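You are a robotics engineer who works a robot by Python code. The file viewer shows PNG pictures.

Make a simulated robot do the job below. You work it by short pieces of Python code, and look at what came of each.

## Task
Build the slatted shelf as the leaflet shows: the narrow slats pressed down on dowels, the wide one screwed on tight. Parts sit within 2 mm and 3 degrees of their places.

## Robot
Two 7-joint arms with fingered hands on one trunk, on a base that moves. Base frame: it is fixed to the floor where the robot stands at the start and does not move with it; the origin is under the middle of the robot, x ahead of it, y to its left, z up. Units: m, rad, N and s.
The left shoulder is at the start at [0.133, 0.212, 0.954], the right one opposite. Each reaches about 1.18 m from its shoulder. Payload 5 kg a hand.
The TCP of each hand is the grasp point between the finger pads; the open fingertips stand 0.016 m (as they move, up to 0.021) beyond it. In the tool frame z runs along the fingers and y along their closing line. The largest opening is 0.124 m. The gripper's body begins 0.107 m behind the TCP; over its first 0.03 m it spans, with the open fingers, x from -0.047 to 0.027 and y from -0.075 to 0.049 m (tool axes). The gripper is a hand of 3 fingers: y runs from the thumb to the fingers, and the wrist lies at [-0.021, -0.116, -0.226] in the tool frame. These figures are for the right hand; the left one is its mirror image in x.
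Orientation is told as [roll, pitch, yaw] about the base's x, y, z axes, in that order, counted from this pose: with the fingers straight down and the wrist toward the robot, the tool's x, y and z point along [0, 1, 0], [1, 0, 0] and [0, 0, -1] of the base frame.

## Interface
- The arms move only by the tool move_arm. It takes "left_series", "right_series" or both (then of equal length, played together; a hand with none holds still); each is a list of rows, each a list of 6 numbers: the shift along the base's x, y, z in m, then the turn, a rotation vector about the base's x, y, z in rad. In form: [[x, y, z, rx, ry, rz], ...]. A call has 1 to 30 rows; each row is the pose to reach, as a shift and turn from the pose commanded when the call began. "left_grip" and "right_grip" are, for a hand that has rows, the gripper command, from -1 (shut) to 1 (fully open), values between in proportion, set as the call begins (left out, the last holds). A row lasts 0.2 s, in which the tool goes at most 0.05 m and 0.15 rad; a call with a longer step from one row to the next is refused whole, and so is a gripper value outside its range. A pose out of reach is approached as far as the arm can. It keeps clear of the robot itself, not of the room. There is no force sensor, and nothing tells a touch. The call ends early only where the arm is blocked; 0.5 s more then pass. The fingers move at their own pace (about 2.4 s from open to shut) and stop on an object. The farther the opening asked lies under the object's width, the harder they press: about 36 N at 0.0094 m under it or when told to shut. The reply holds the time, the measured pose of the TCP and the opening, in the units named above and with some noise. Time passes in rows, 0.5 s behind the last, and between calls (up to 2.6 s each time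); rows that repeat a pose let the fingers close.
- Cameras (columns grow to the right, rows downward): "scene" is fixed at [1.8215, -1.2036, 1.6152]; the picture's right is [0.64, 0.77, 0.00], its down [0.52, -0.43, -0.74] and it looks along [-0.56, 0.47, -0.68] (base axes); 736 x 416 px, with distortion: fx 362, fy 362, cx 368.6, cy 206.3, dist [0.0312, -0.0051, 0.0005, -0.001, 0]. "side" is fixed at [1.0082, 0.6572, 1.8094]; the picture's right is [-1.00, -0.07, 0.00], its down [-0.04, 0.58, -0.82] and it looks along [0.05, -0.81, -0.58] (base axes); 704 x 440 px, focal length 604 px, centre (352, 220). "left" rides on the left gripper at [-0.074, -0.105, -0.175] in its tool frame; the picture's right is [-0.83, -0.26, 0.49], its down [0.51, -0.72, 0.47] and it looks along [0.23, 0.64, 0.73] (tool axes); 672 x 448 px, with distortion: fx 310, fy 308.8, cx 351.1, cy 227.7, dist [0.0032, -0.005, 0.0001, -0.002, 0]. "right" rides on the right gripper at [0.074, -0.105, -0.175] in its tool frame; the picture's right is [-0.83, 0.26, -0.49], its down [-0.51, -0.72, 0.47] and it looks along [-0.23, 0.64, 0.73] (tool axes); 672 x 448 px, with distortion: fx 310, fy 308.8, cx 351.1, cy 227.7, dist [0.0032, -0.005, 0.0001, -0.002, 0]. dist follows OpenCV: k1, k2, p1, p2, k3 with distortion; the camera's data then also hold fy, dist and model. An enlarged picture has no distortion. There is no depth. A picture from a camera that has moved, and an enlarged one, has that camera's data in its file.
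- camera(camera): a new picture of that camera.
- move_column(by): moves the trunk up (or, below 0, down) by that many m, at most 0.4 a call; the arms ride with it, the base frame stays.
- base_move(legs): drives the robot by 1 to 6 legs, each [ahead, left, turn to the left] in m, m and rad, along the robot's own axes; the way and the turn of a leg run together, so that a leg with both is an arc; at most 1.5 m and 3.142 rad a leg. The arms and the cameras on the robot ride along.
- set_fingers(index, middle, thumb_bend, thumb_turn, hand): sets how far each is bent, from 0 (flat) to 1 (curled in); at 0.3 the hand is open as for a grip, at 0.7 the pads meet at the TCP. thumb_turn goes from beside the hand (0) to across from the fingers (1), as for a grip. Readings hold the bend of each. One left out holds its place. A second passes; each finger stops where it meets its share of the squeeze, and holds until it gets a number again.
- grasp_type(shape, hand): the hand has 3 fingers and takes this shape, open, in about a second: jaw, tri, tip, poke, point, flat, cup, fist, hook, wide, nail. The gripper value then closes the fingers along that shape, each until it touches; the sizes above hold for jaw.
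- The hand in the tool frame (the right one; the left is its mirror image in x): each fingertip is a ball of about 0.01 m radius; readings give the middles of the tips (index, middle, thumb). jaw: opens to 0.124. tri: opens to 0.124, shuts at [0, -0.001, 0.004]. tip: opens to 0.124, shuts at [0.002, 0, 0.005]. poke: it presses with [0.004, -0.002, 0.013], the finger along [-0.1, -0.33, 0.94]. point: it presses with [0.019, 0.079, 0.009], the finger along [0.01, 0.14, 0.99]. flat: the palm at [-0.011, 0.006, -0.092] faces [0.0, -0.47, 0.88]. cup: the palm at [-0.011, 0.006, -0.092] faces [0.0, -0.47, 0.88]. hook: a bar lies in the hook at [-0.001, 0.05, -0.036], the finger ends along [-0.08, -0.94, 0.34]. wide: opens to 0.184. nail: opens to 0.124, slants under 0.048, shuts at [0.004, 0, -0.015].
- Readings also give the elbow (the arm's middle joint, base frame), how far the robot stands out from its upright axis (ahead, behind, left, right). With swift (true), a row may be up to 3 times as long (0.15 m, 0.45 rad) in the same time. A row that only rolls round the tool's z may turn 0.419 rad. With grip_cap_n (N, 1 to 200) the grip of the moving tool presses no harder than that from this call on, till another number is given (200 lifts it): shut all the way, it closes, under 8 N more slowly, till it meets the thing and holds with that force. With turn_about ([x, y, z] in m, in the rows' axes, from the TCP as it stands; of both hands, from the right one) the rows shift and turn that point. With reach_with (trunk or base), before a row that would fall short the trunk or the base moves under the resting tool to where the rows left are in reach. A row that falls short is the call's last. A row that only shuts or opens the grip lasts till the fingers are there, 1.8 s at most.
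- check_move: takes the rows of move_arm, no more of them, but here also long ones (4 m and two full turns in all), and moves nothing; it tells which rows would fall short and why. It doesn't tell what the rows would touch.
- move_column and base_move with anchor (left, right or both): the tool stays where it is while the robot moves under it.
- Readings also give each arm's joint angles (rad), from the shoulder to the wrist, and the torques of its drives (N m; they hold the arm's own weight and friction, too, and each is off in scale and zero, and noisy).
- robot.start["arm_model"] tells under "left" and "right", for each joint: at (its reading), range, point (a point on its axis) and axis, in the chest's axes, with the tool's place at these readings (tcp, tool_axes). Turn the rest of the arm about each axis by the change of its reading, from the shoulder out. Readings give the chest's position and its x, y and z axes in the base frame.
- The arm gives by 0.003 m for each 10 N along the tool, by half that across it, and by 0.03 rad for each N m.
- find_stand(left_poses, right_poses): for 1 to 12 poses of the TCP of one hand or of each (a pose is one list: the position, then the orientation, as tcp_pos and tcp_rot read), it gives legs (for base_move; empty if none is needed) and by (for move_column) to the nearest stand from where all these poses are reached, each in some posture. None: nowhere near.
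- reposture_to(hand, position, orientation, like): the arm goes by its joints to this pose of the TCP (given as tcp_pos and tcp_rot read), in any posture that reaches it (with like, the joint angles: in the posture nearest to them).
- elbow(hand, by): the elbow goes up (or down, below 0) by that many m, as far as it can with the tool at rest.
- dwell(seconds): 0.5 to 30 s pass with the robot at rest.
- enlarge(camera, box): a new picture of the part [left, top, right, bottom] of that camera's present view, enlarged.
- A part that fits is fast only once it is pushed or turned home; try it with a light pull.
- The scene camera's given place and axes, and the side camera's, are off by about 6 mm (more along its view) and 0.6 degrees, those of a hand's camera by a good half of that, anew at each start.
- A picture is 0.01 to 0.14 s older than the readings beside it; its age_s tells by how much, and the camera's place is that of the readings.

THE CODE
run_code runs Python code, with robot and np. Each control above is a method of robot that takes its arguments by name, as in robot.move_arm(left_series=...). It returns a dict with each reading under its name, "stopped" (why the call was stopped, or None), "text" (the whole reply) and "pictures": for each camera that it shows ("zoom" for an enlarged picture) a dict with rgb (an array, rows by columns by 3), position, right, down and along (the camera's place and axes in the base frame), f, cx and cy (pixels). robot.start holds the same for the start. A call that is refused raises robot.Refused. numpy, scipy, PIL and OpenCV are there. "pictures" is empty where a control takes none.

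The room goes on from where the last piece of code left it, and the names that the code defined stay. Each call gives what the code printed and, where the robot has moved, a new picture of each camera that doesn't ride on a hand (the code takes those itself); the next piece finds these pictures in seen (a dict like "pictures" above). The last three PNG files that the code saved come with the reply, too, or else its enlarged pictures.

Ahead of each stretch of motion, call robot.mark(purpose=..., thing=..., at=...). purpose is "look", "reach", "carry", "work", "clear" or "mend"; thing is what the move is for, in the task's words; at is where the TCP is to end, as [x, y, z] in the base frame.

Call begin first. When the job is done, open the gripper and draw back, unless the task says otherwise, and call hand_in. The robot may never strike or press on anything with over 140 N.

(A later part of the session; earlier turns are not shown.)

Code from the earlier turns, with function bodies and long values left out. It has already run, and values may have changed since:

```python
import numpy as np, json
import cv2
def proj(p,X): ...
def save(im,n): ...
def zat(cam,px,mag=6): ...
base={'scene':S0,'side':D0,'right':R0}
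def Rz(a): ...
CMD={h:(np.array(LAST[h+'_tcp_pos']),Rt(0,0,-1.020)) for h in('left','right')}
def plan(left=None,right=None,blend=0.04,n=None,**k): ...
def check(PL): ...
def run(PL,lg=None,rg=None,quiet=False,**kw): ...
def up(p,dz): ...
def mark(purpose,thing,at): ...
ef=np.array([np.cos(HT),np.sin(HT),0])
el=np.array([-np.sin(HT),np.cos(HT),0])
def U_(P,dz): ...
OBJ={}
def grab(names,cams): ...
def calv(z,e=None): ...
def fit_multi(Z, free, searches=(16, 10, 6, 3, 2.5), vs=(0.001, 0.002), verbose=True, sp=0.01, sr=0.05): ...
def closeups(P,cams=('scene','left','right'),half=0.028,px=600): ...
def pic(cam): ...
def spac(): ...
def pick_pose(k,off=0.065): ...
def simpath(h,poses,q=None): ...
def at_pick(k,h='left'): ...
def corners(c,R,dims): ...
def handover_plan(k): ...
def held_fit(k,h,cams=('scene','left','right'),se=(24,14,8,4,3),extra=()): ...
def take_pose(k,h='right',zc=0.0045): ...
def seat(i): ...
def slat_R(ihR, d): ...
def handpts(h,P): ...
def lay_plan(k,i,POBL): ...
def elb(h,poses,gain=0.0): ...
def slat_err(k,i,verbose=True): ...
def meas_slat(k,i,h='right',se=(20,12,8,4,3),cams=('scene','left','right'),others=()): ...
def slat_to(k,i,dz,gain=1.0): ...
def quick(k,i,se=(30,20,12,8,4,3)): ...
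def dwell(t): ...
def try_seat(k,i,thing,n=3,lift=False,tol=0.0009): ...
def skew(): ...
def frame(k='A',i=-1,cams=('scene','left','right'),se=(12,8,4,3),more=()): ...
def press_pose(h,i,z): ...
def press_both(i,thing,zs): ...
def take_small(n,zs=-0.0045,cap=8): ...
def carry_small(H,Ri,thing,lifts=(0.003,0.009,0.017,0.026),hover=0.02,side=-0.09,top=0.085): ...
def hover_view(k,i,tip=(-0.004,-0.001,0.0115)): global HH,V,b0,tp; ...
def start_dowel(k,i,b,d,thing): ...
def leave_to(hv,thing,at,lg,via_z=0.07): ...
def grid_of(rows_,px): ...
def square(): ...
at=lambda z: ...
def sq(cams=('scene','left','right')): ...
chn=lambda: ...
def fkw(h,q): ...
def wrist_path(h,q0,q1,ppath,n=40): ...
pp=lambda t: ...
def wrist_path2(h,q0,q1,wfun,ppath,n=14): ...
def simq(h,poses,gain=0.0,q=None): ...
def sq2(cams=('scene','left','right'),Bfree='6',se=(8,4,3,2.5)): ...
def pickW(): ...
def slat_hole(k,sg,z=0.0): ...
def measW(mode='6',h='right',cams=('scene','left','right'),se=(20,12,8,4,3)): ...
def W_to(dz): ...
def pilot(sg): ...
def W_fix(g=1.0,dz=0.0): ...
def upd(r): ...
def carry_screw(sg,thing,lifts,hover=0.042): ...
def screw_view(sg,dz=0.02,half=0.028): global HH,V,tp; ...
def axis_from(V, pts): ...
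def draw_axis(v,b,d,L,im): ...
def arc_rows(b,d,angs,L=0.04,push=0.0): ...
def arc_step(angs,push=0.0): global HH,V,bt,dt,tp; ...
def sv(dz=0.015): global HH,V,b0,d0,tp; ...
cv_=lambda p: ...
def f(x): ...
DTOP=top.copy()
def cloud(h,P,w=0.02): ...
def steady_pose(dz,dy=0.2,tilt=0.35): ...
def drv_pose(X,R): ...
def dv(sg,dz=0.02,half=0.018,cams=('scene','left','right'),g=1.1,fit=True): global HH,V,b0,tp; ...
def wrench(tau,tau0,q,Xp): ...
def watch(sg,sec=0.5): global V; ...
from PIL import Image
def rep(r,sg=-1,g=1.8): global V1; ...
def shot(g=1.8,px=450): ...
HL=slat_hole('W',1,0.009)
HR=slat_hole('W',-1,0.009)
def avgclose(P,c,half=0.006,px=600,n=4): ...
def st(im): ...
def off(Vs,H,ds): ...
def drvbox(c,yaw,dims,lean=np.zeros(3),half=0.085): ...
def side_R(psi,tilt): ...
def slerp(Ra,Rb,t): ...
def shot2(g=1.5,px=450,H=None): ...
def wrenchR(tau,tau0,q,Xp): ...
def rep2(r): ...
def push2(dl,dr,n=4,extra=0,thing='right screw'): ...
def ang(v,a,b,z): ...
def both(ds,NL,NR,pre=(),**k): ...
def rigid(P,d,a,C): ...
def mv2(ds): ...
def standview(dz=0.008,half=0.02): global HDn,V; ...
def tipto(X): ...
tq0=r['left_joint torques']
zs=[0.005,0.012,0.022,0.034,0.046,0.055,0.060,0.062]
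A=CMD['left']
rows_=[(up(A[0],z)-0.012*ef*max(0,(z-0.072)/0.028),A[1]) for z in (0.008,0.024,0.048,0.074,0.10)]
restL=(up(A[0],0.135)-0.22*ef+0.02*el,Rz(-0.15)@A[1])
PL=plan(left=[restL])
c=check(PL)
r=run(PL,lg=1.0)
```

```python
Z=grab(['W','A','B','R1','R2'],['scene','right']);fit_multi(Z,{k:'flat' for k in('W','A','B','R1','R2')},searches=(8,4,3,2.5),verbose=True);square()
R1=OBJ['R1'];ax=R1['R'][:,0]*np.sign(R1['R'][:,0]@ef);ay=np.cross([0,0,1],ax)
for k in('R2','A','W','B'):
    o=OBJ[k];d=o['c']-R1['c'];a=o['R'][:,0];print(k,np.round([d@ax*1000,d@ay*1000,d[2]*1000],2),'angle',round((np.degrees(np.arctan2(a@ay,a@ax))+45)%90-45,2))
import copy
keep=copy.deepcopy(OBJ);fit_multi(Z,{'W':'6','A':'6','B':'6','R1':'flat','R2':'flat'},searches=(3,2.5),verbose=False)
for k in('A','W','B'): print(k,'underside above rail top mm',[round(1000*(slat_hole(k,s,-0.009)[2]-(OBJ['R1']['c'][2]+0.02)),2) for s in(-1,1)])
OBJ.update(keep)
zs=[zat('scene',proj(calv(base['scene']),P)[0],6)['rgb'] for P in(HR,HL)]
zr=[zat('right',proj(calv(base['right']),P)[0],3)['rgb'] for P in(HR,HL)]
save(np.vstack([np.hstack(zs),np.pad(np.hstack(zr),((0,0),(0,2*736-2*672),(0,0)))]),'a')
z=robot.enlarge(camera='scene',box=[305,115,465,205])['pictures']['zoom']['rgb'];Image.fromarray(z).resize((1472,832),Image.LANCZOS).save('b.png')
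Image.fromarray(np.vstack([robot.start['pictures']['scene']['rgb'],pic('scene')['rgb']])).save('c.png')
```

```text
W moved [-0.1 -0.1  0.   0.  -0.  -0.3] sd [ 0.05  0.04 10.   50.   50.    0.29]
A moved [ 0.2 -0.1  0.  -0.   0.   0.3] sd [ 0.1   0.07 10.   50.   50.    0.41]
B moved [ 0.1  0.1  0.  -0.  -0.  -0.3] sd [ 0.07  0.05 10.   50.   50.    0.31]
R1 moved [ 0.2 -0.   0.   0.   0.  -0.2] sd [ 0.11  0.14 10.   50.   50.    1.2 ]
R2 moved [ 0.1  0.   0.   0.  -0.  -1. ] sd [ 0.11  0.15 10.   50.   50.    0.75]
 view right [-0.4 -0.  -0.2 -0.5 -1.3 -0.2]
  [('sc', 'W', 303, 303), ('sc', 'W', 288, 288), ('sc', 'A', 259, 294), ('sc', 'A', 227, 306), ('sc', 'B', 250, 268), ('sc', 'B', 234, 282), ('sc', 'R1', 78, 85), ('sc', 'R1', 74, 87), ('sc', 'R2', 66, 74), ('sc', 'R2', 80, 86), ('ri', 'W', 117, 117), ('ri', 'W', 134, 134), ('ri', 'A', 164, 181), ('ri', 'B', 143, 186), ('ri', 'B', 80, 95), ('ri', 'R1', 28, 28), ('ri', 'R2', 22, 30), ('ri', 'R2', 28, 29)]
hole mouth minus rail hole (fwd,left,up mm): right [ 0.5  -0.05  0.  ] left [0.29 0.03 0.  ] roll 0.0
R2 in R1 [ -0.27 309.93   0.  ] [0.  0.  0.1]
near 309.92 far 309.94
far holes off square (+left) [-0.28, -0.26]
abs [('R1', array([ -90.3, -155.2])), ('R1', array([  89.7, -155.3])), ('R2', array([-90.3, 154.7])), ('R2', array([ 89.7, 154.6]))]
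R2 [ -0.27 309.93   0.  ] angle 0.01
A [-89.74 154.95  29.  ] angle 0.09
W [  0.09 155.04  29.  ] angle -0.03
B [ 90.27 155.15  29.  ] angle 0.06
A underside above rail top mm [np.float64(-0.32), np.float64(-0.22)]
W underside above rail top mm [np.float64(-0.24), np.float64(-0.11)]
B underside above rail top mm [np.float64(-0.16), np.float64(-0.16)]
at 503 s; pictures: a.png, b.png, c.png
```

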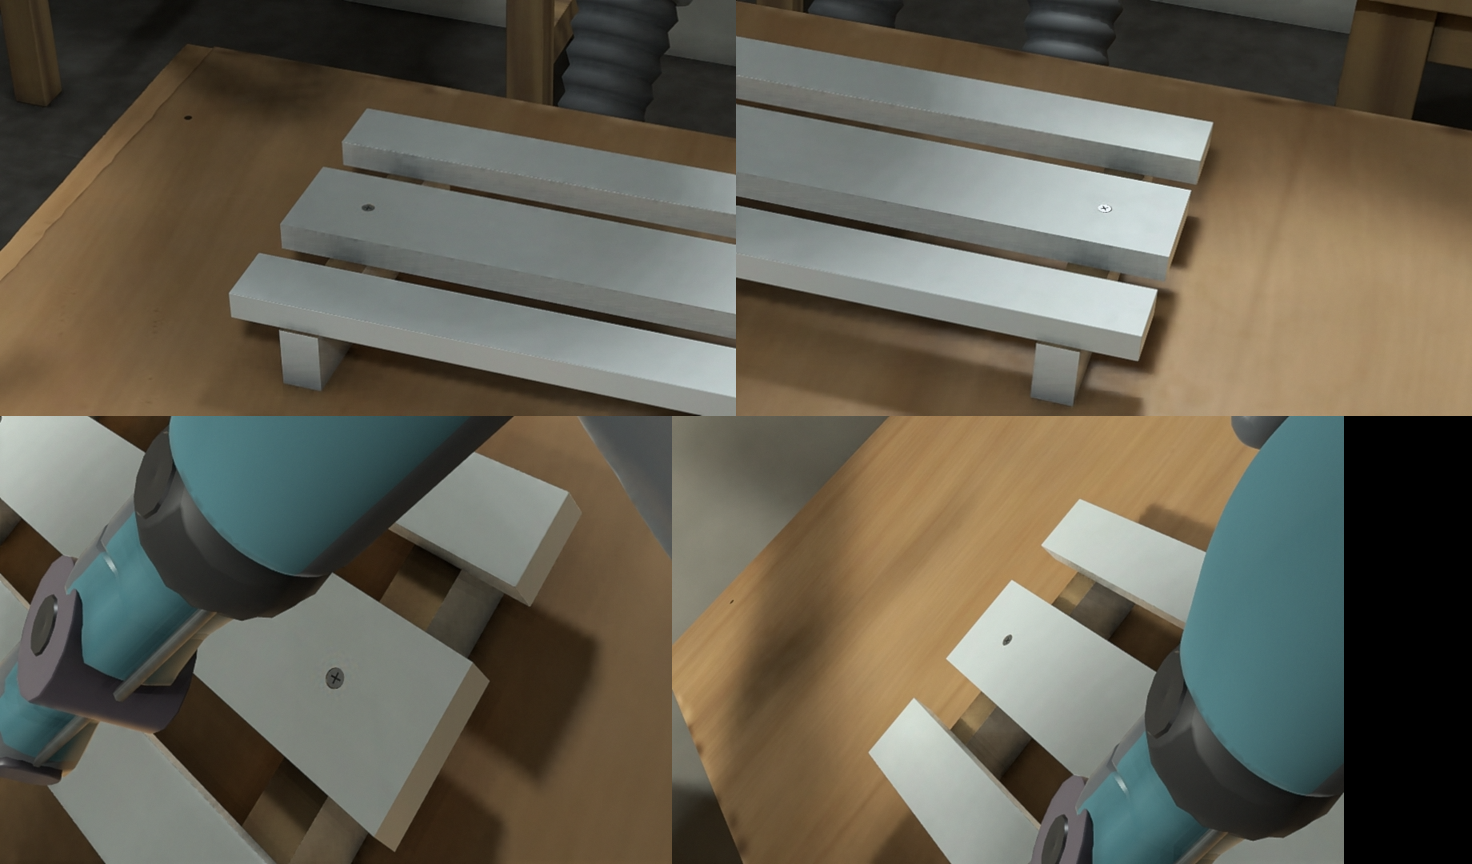

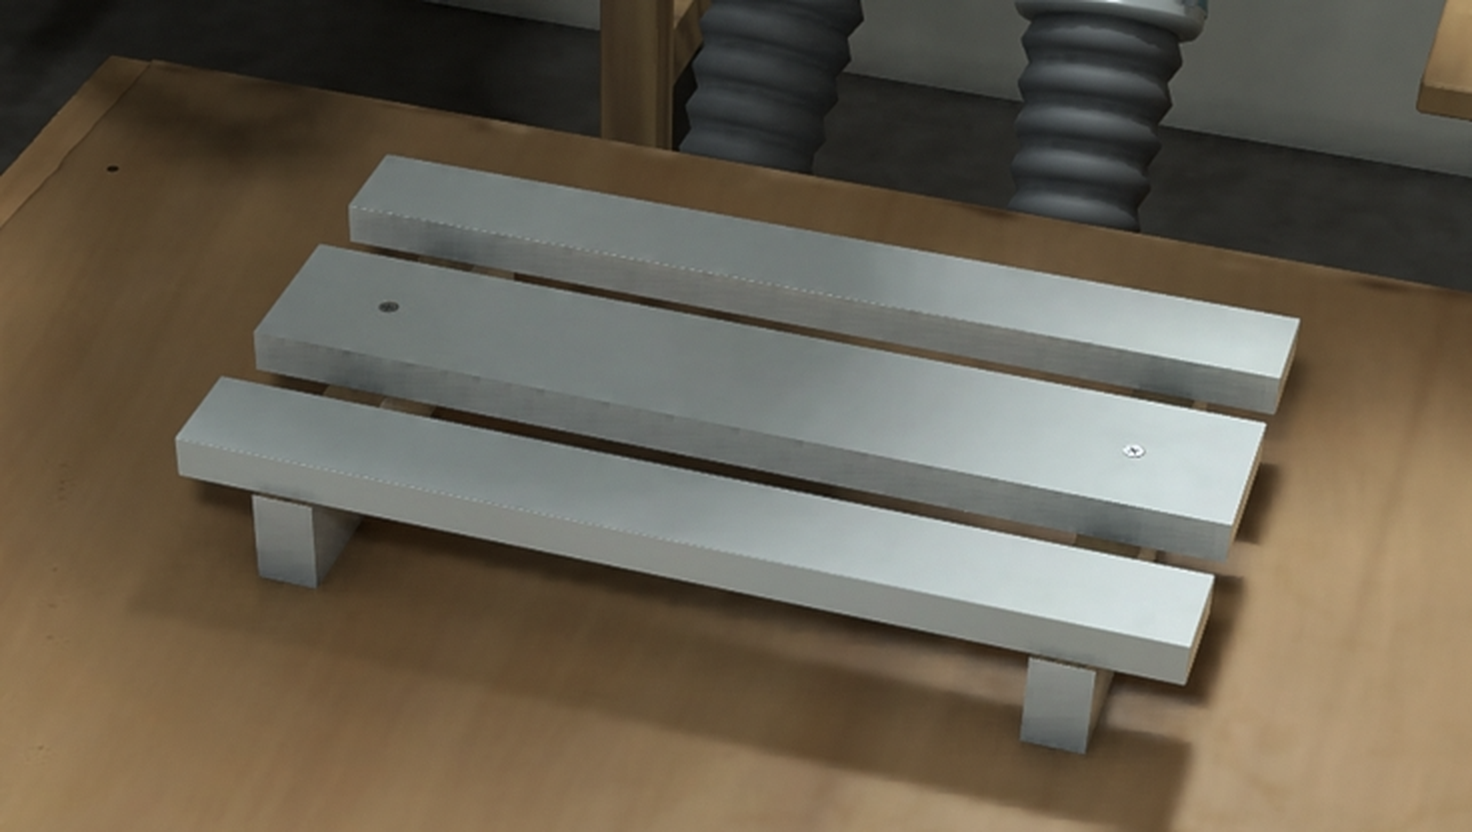

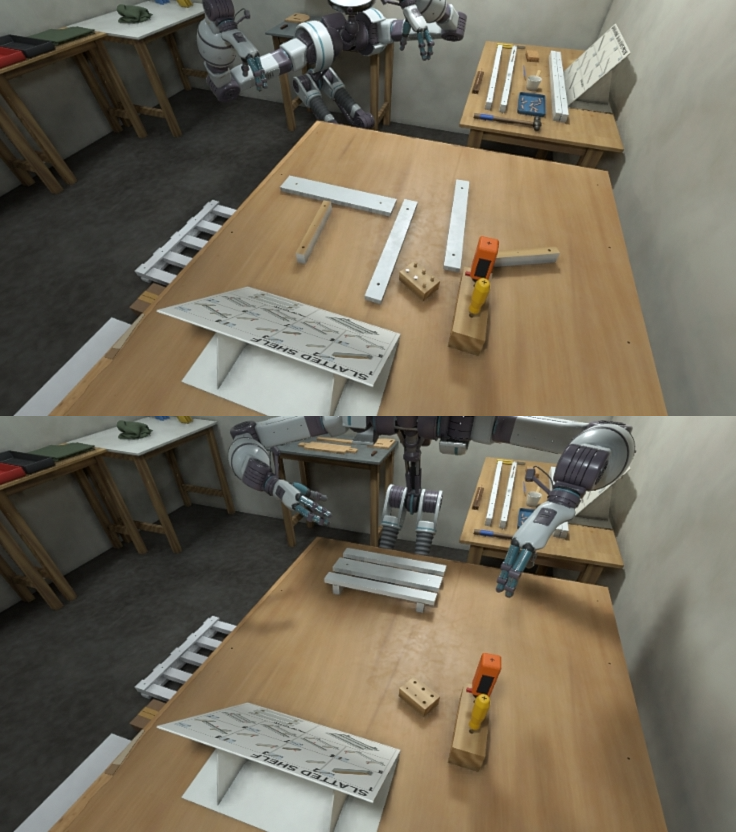

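```python
Va=closeups(up(DTOP,-0.053),('scene','right'),half=0.10,px=600)
for i in range(6): pic('scene')
Vb=closeups(up(DTOP,-0.053),('scene','right'),half=0.10,px=600)
s0=robot.start['pictures']['scene']['rgb'];s1=pic('scene')['rgb']
cr=lambda s:cv2.resize(s[225:325,435:535],(600,600),interpolation=cv2.INTER_CUBIC)
save(grid_of([[v['rgb'] for v in Va]+[cr(s0)],[v['rgb'] for v in Vb]+[cr(s1)]],600),'a')
```

```text
at 511 s; pictures: a.png
```

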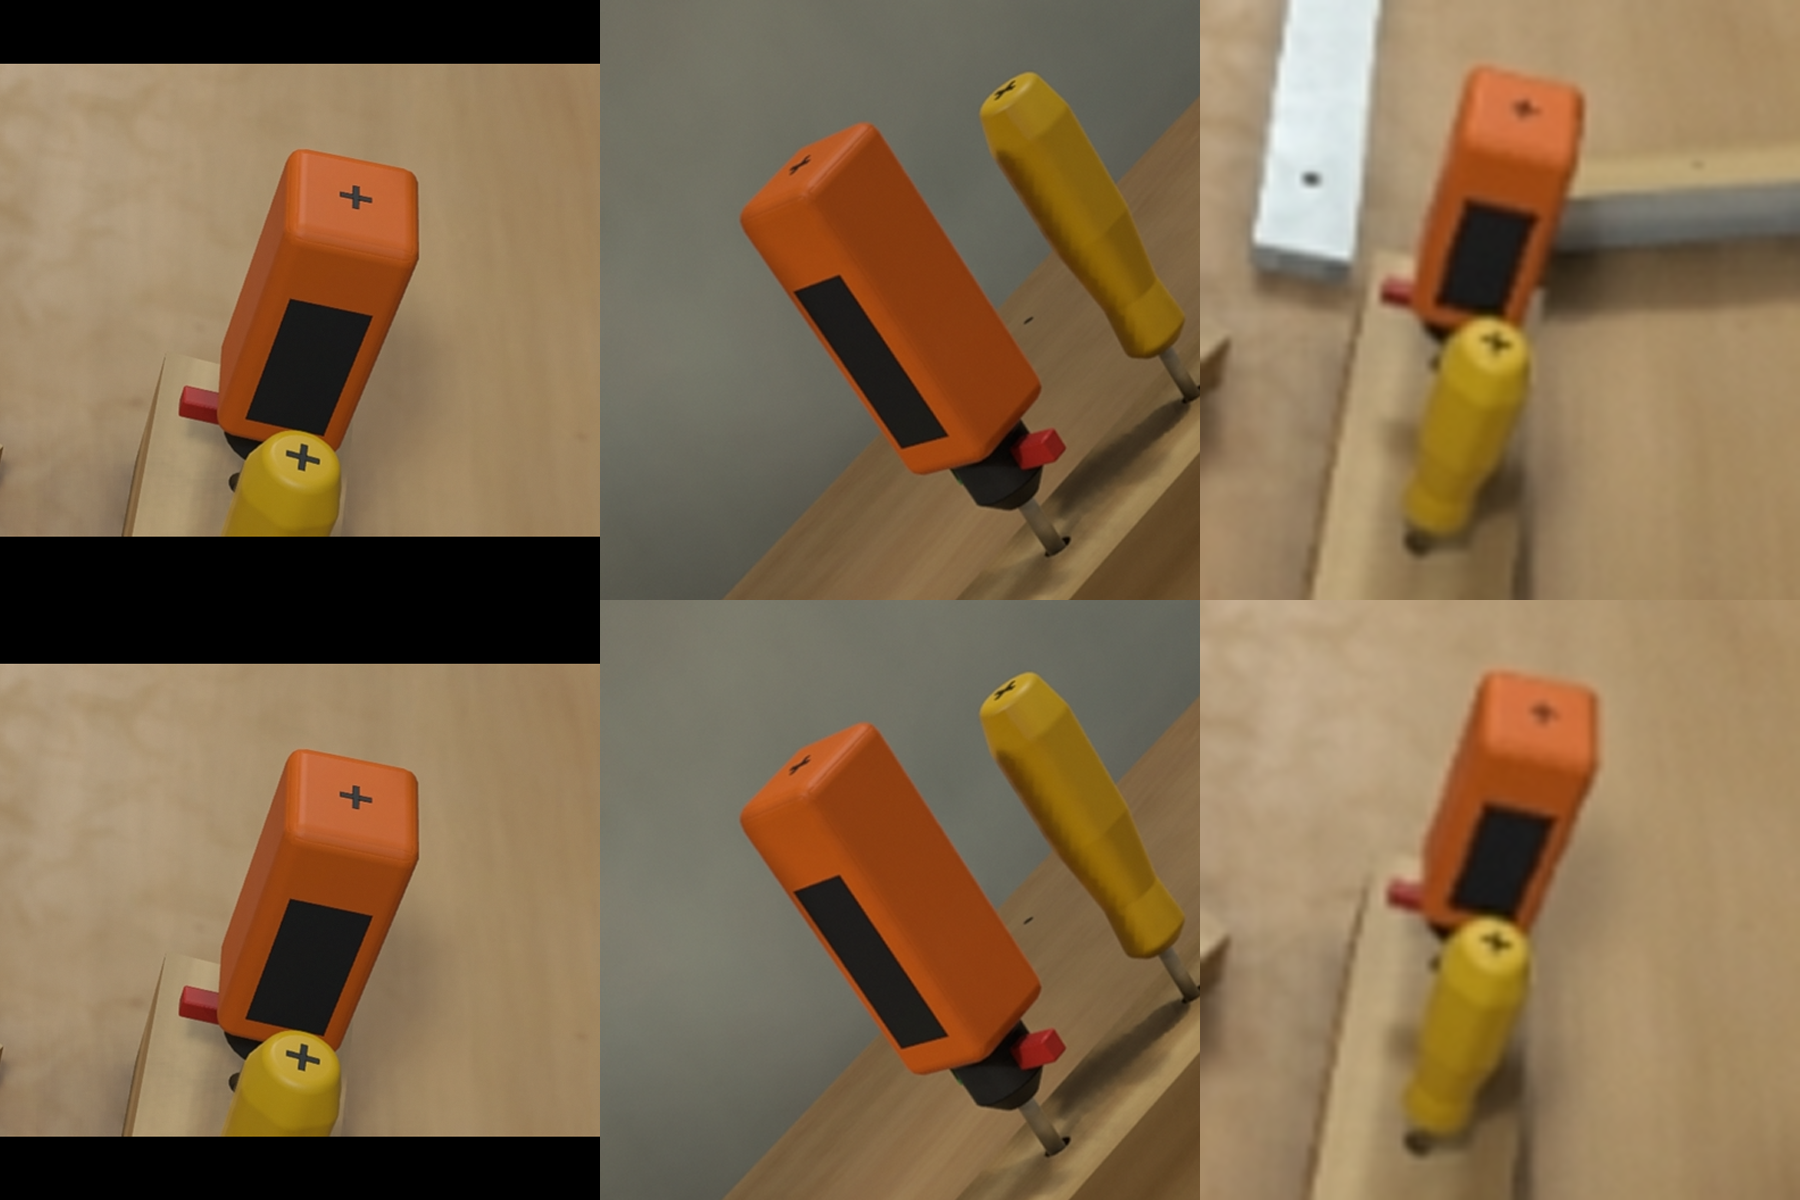

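```python
def snap():
    return [np.mean([zat('scene',proj(calv(base['scene']),P)[0],6)['rgb'].astype(float) for _ in range(2)],0) for P in(up(DTOP,-0.07),HR,HL)]+[zat('right',proj(calv(base['right']),up(HDn,0.02))[0],6)['rgb'].astype(float)]
a_=snap();print(robot.camera(camera='scene')['text'][:200])
b_=snap();print(robot.camera(camera='scene')['text'][:200])
D=[np.clip(128+4*cv2.GaussianBlur((y/y.mean()-x/x.mean())*128,(0,0),1),0,255).astype(np.uint8)[:416,:672] for x,y in zip(a_,b_)]
save(np.vstack([np.hstack(D[:2]),np.hstack(D[2:])]),'a')
```

```text
taken
taken
at 523 s; pictures: a.png
```

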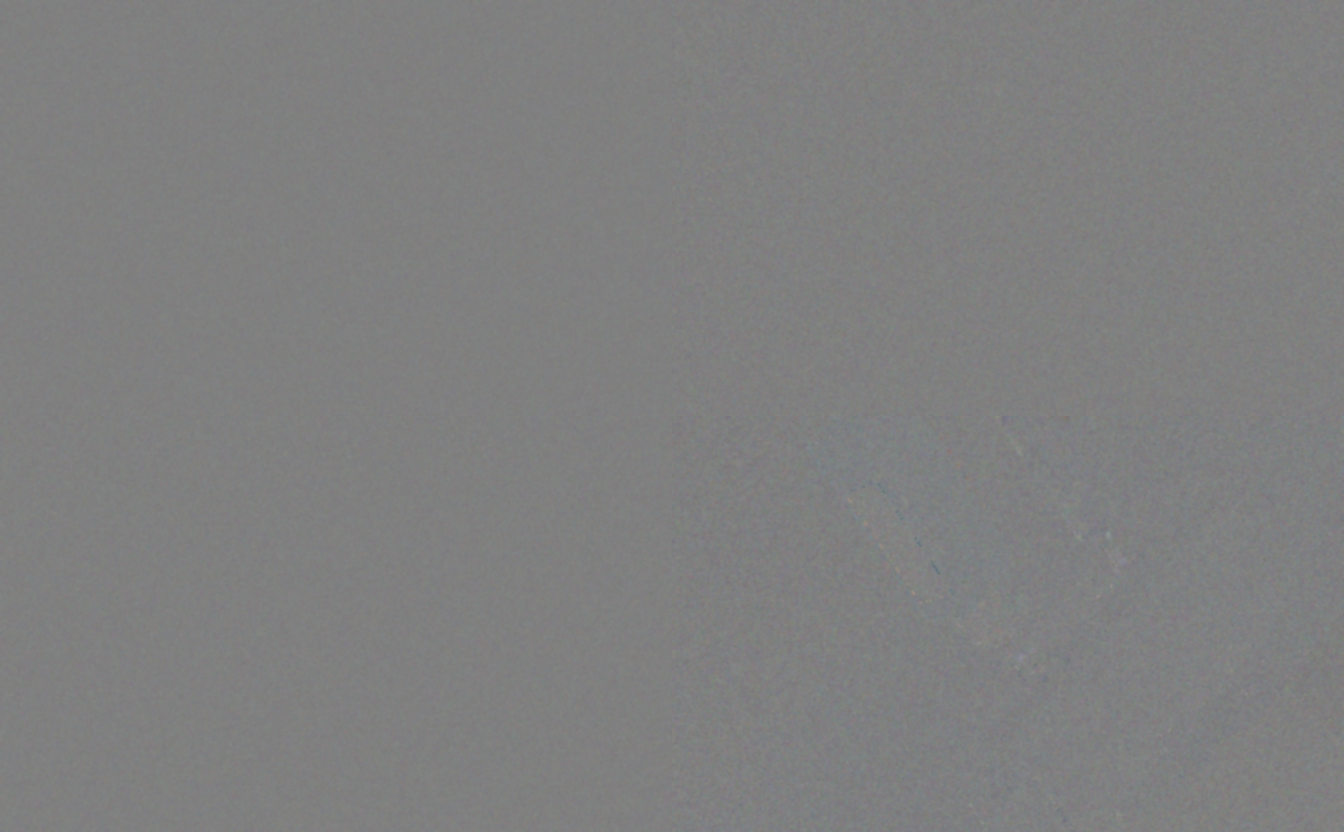

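Request:
hand_in()

```text
Handed in.
```

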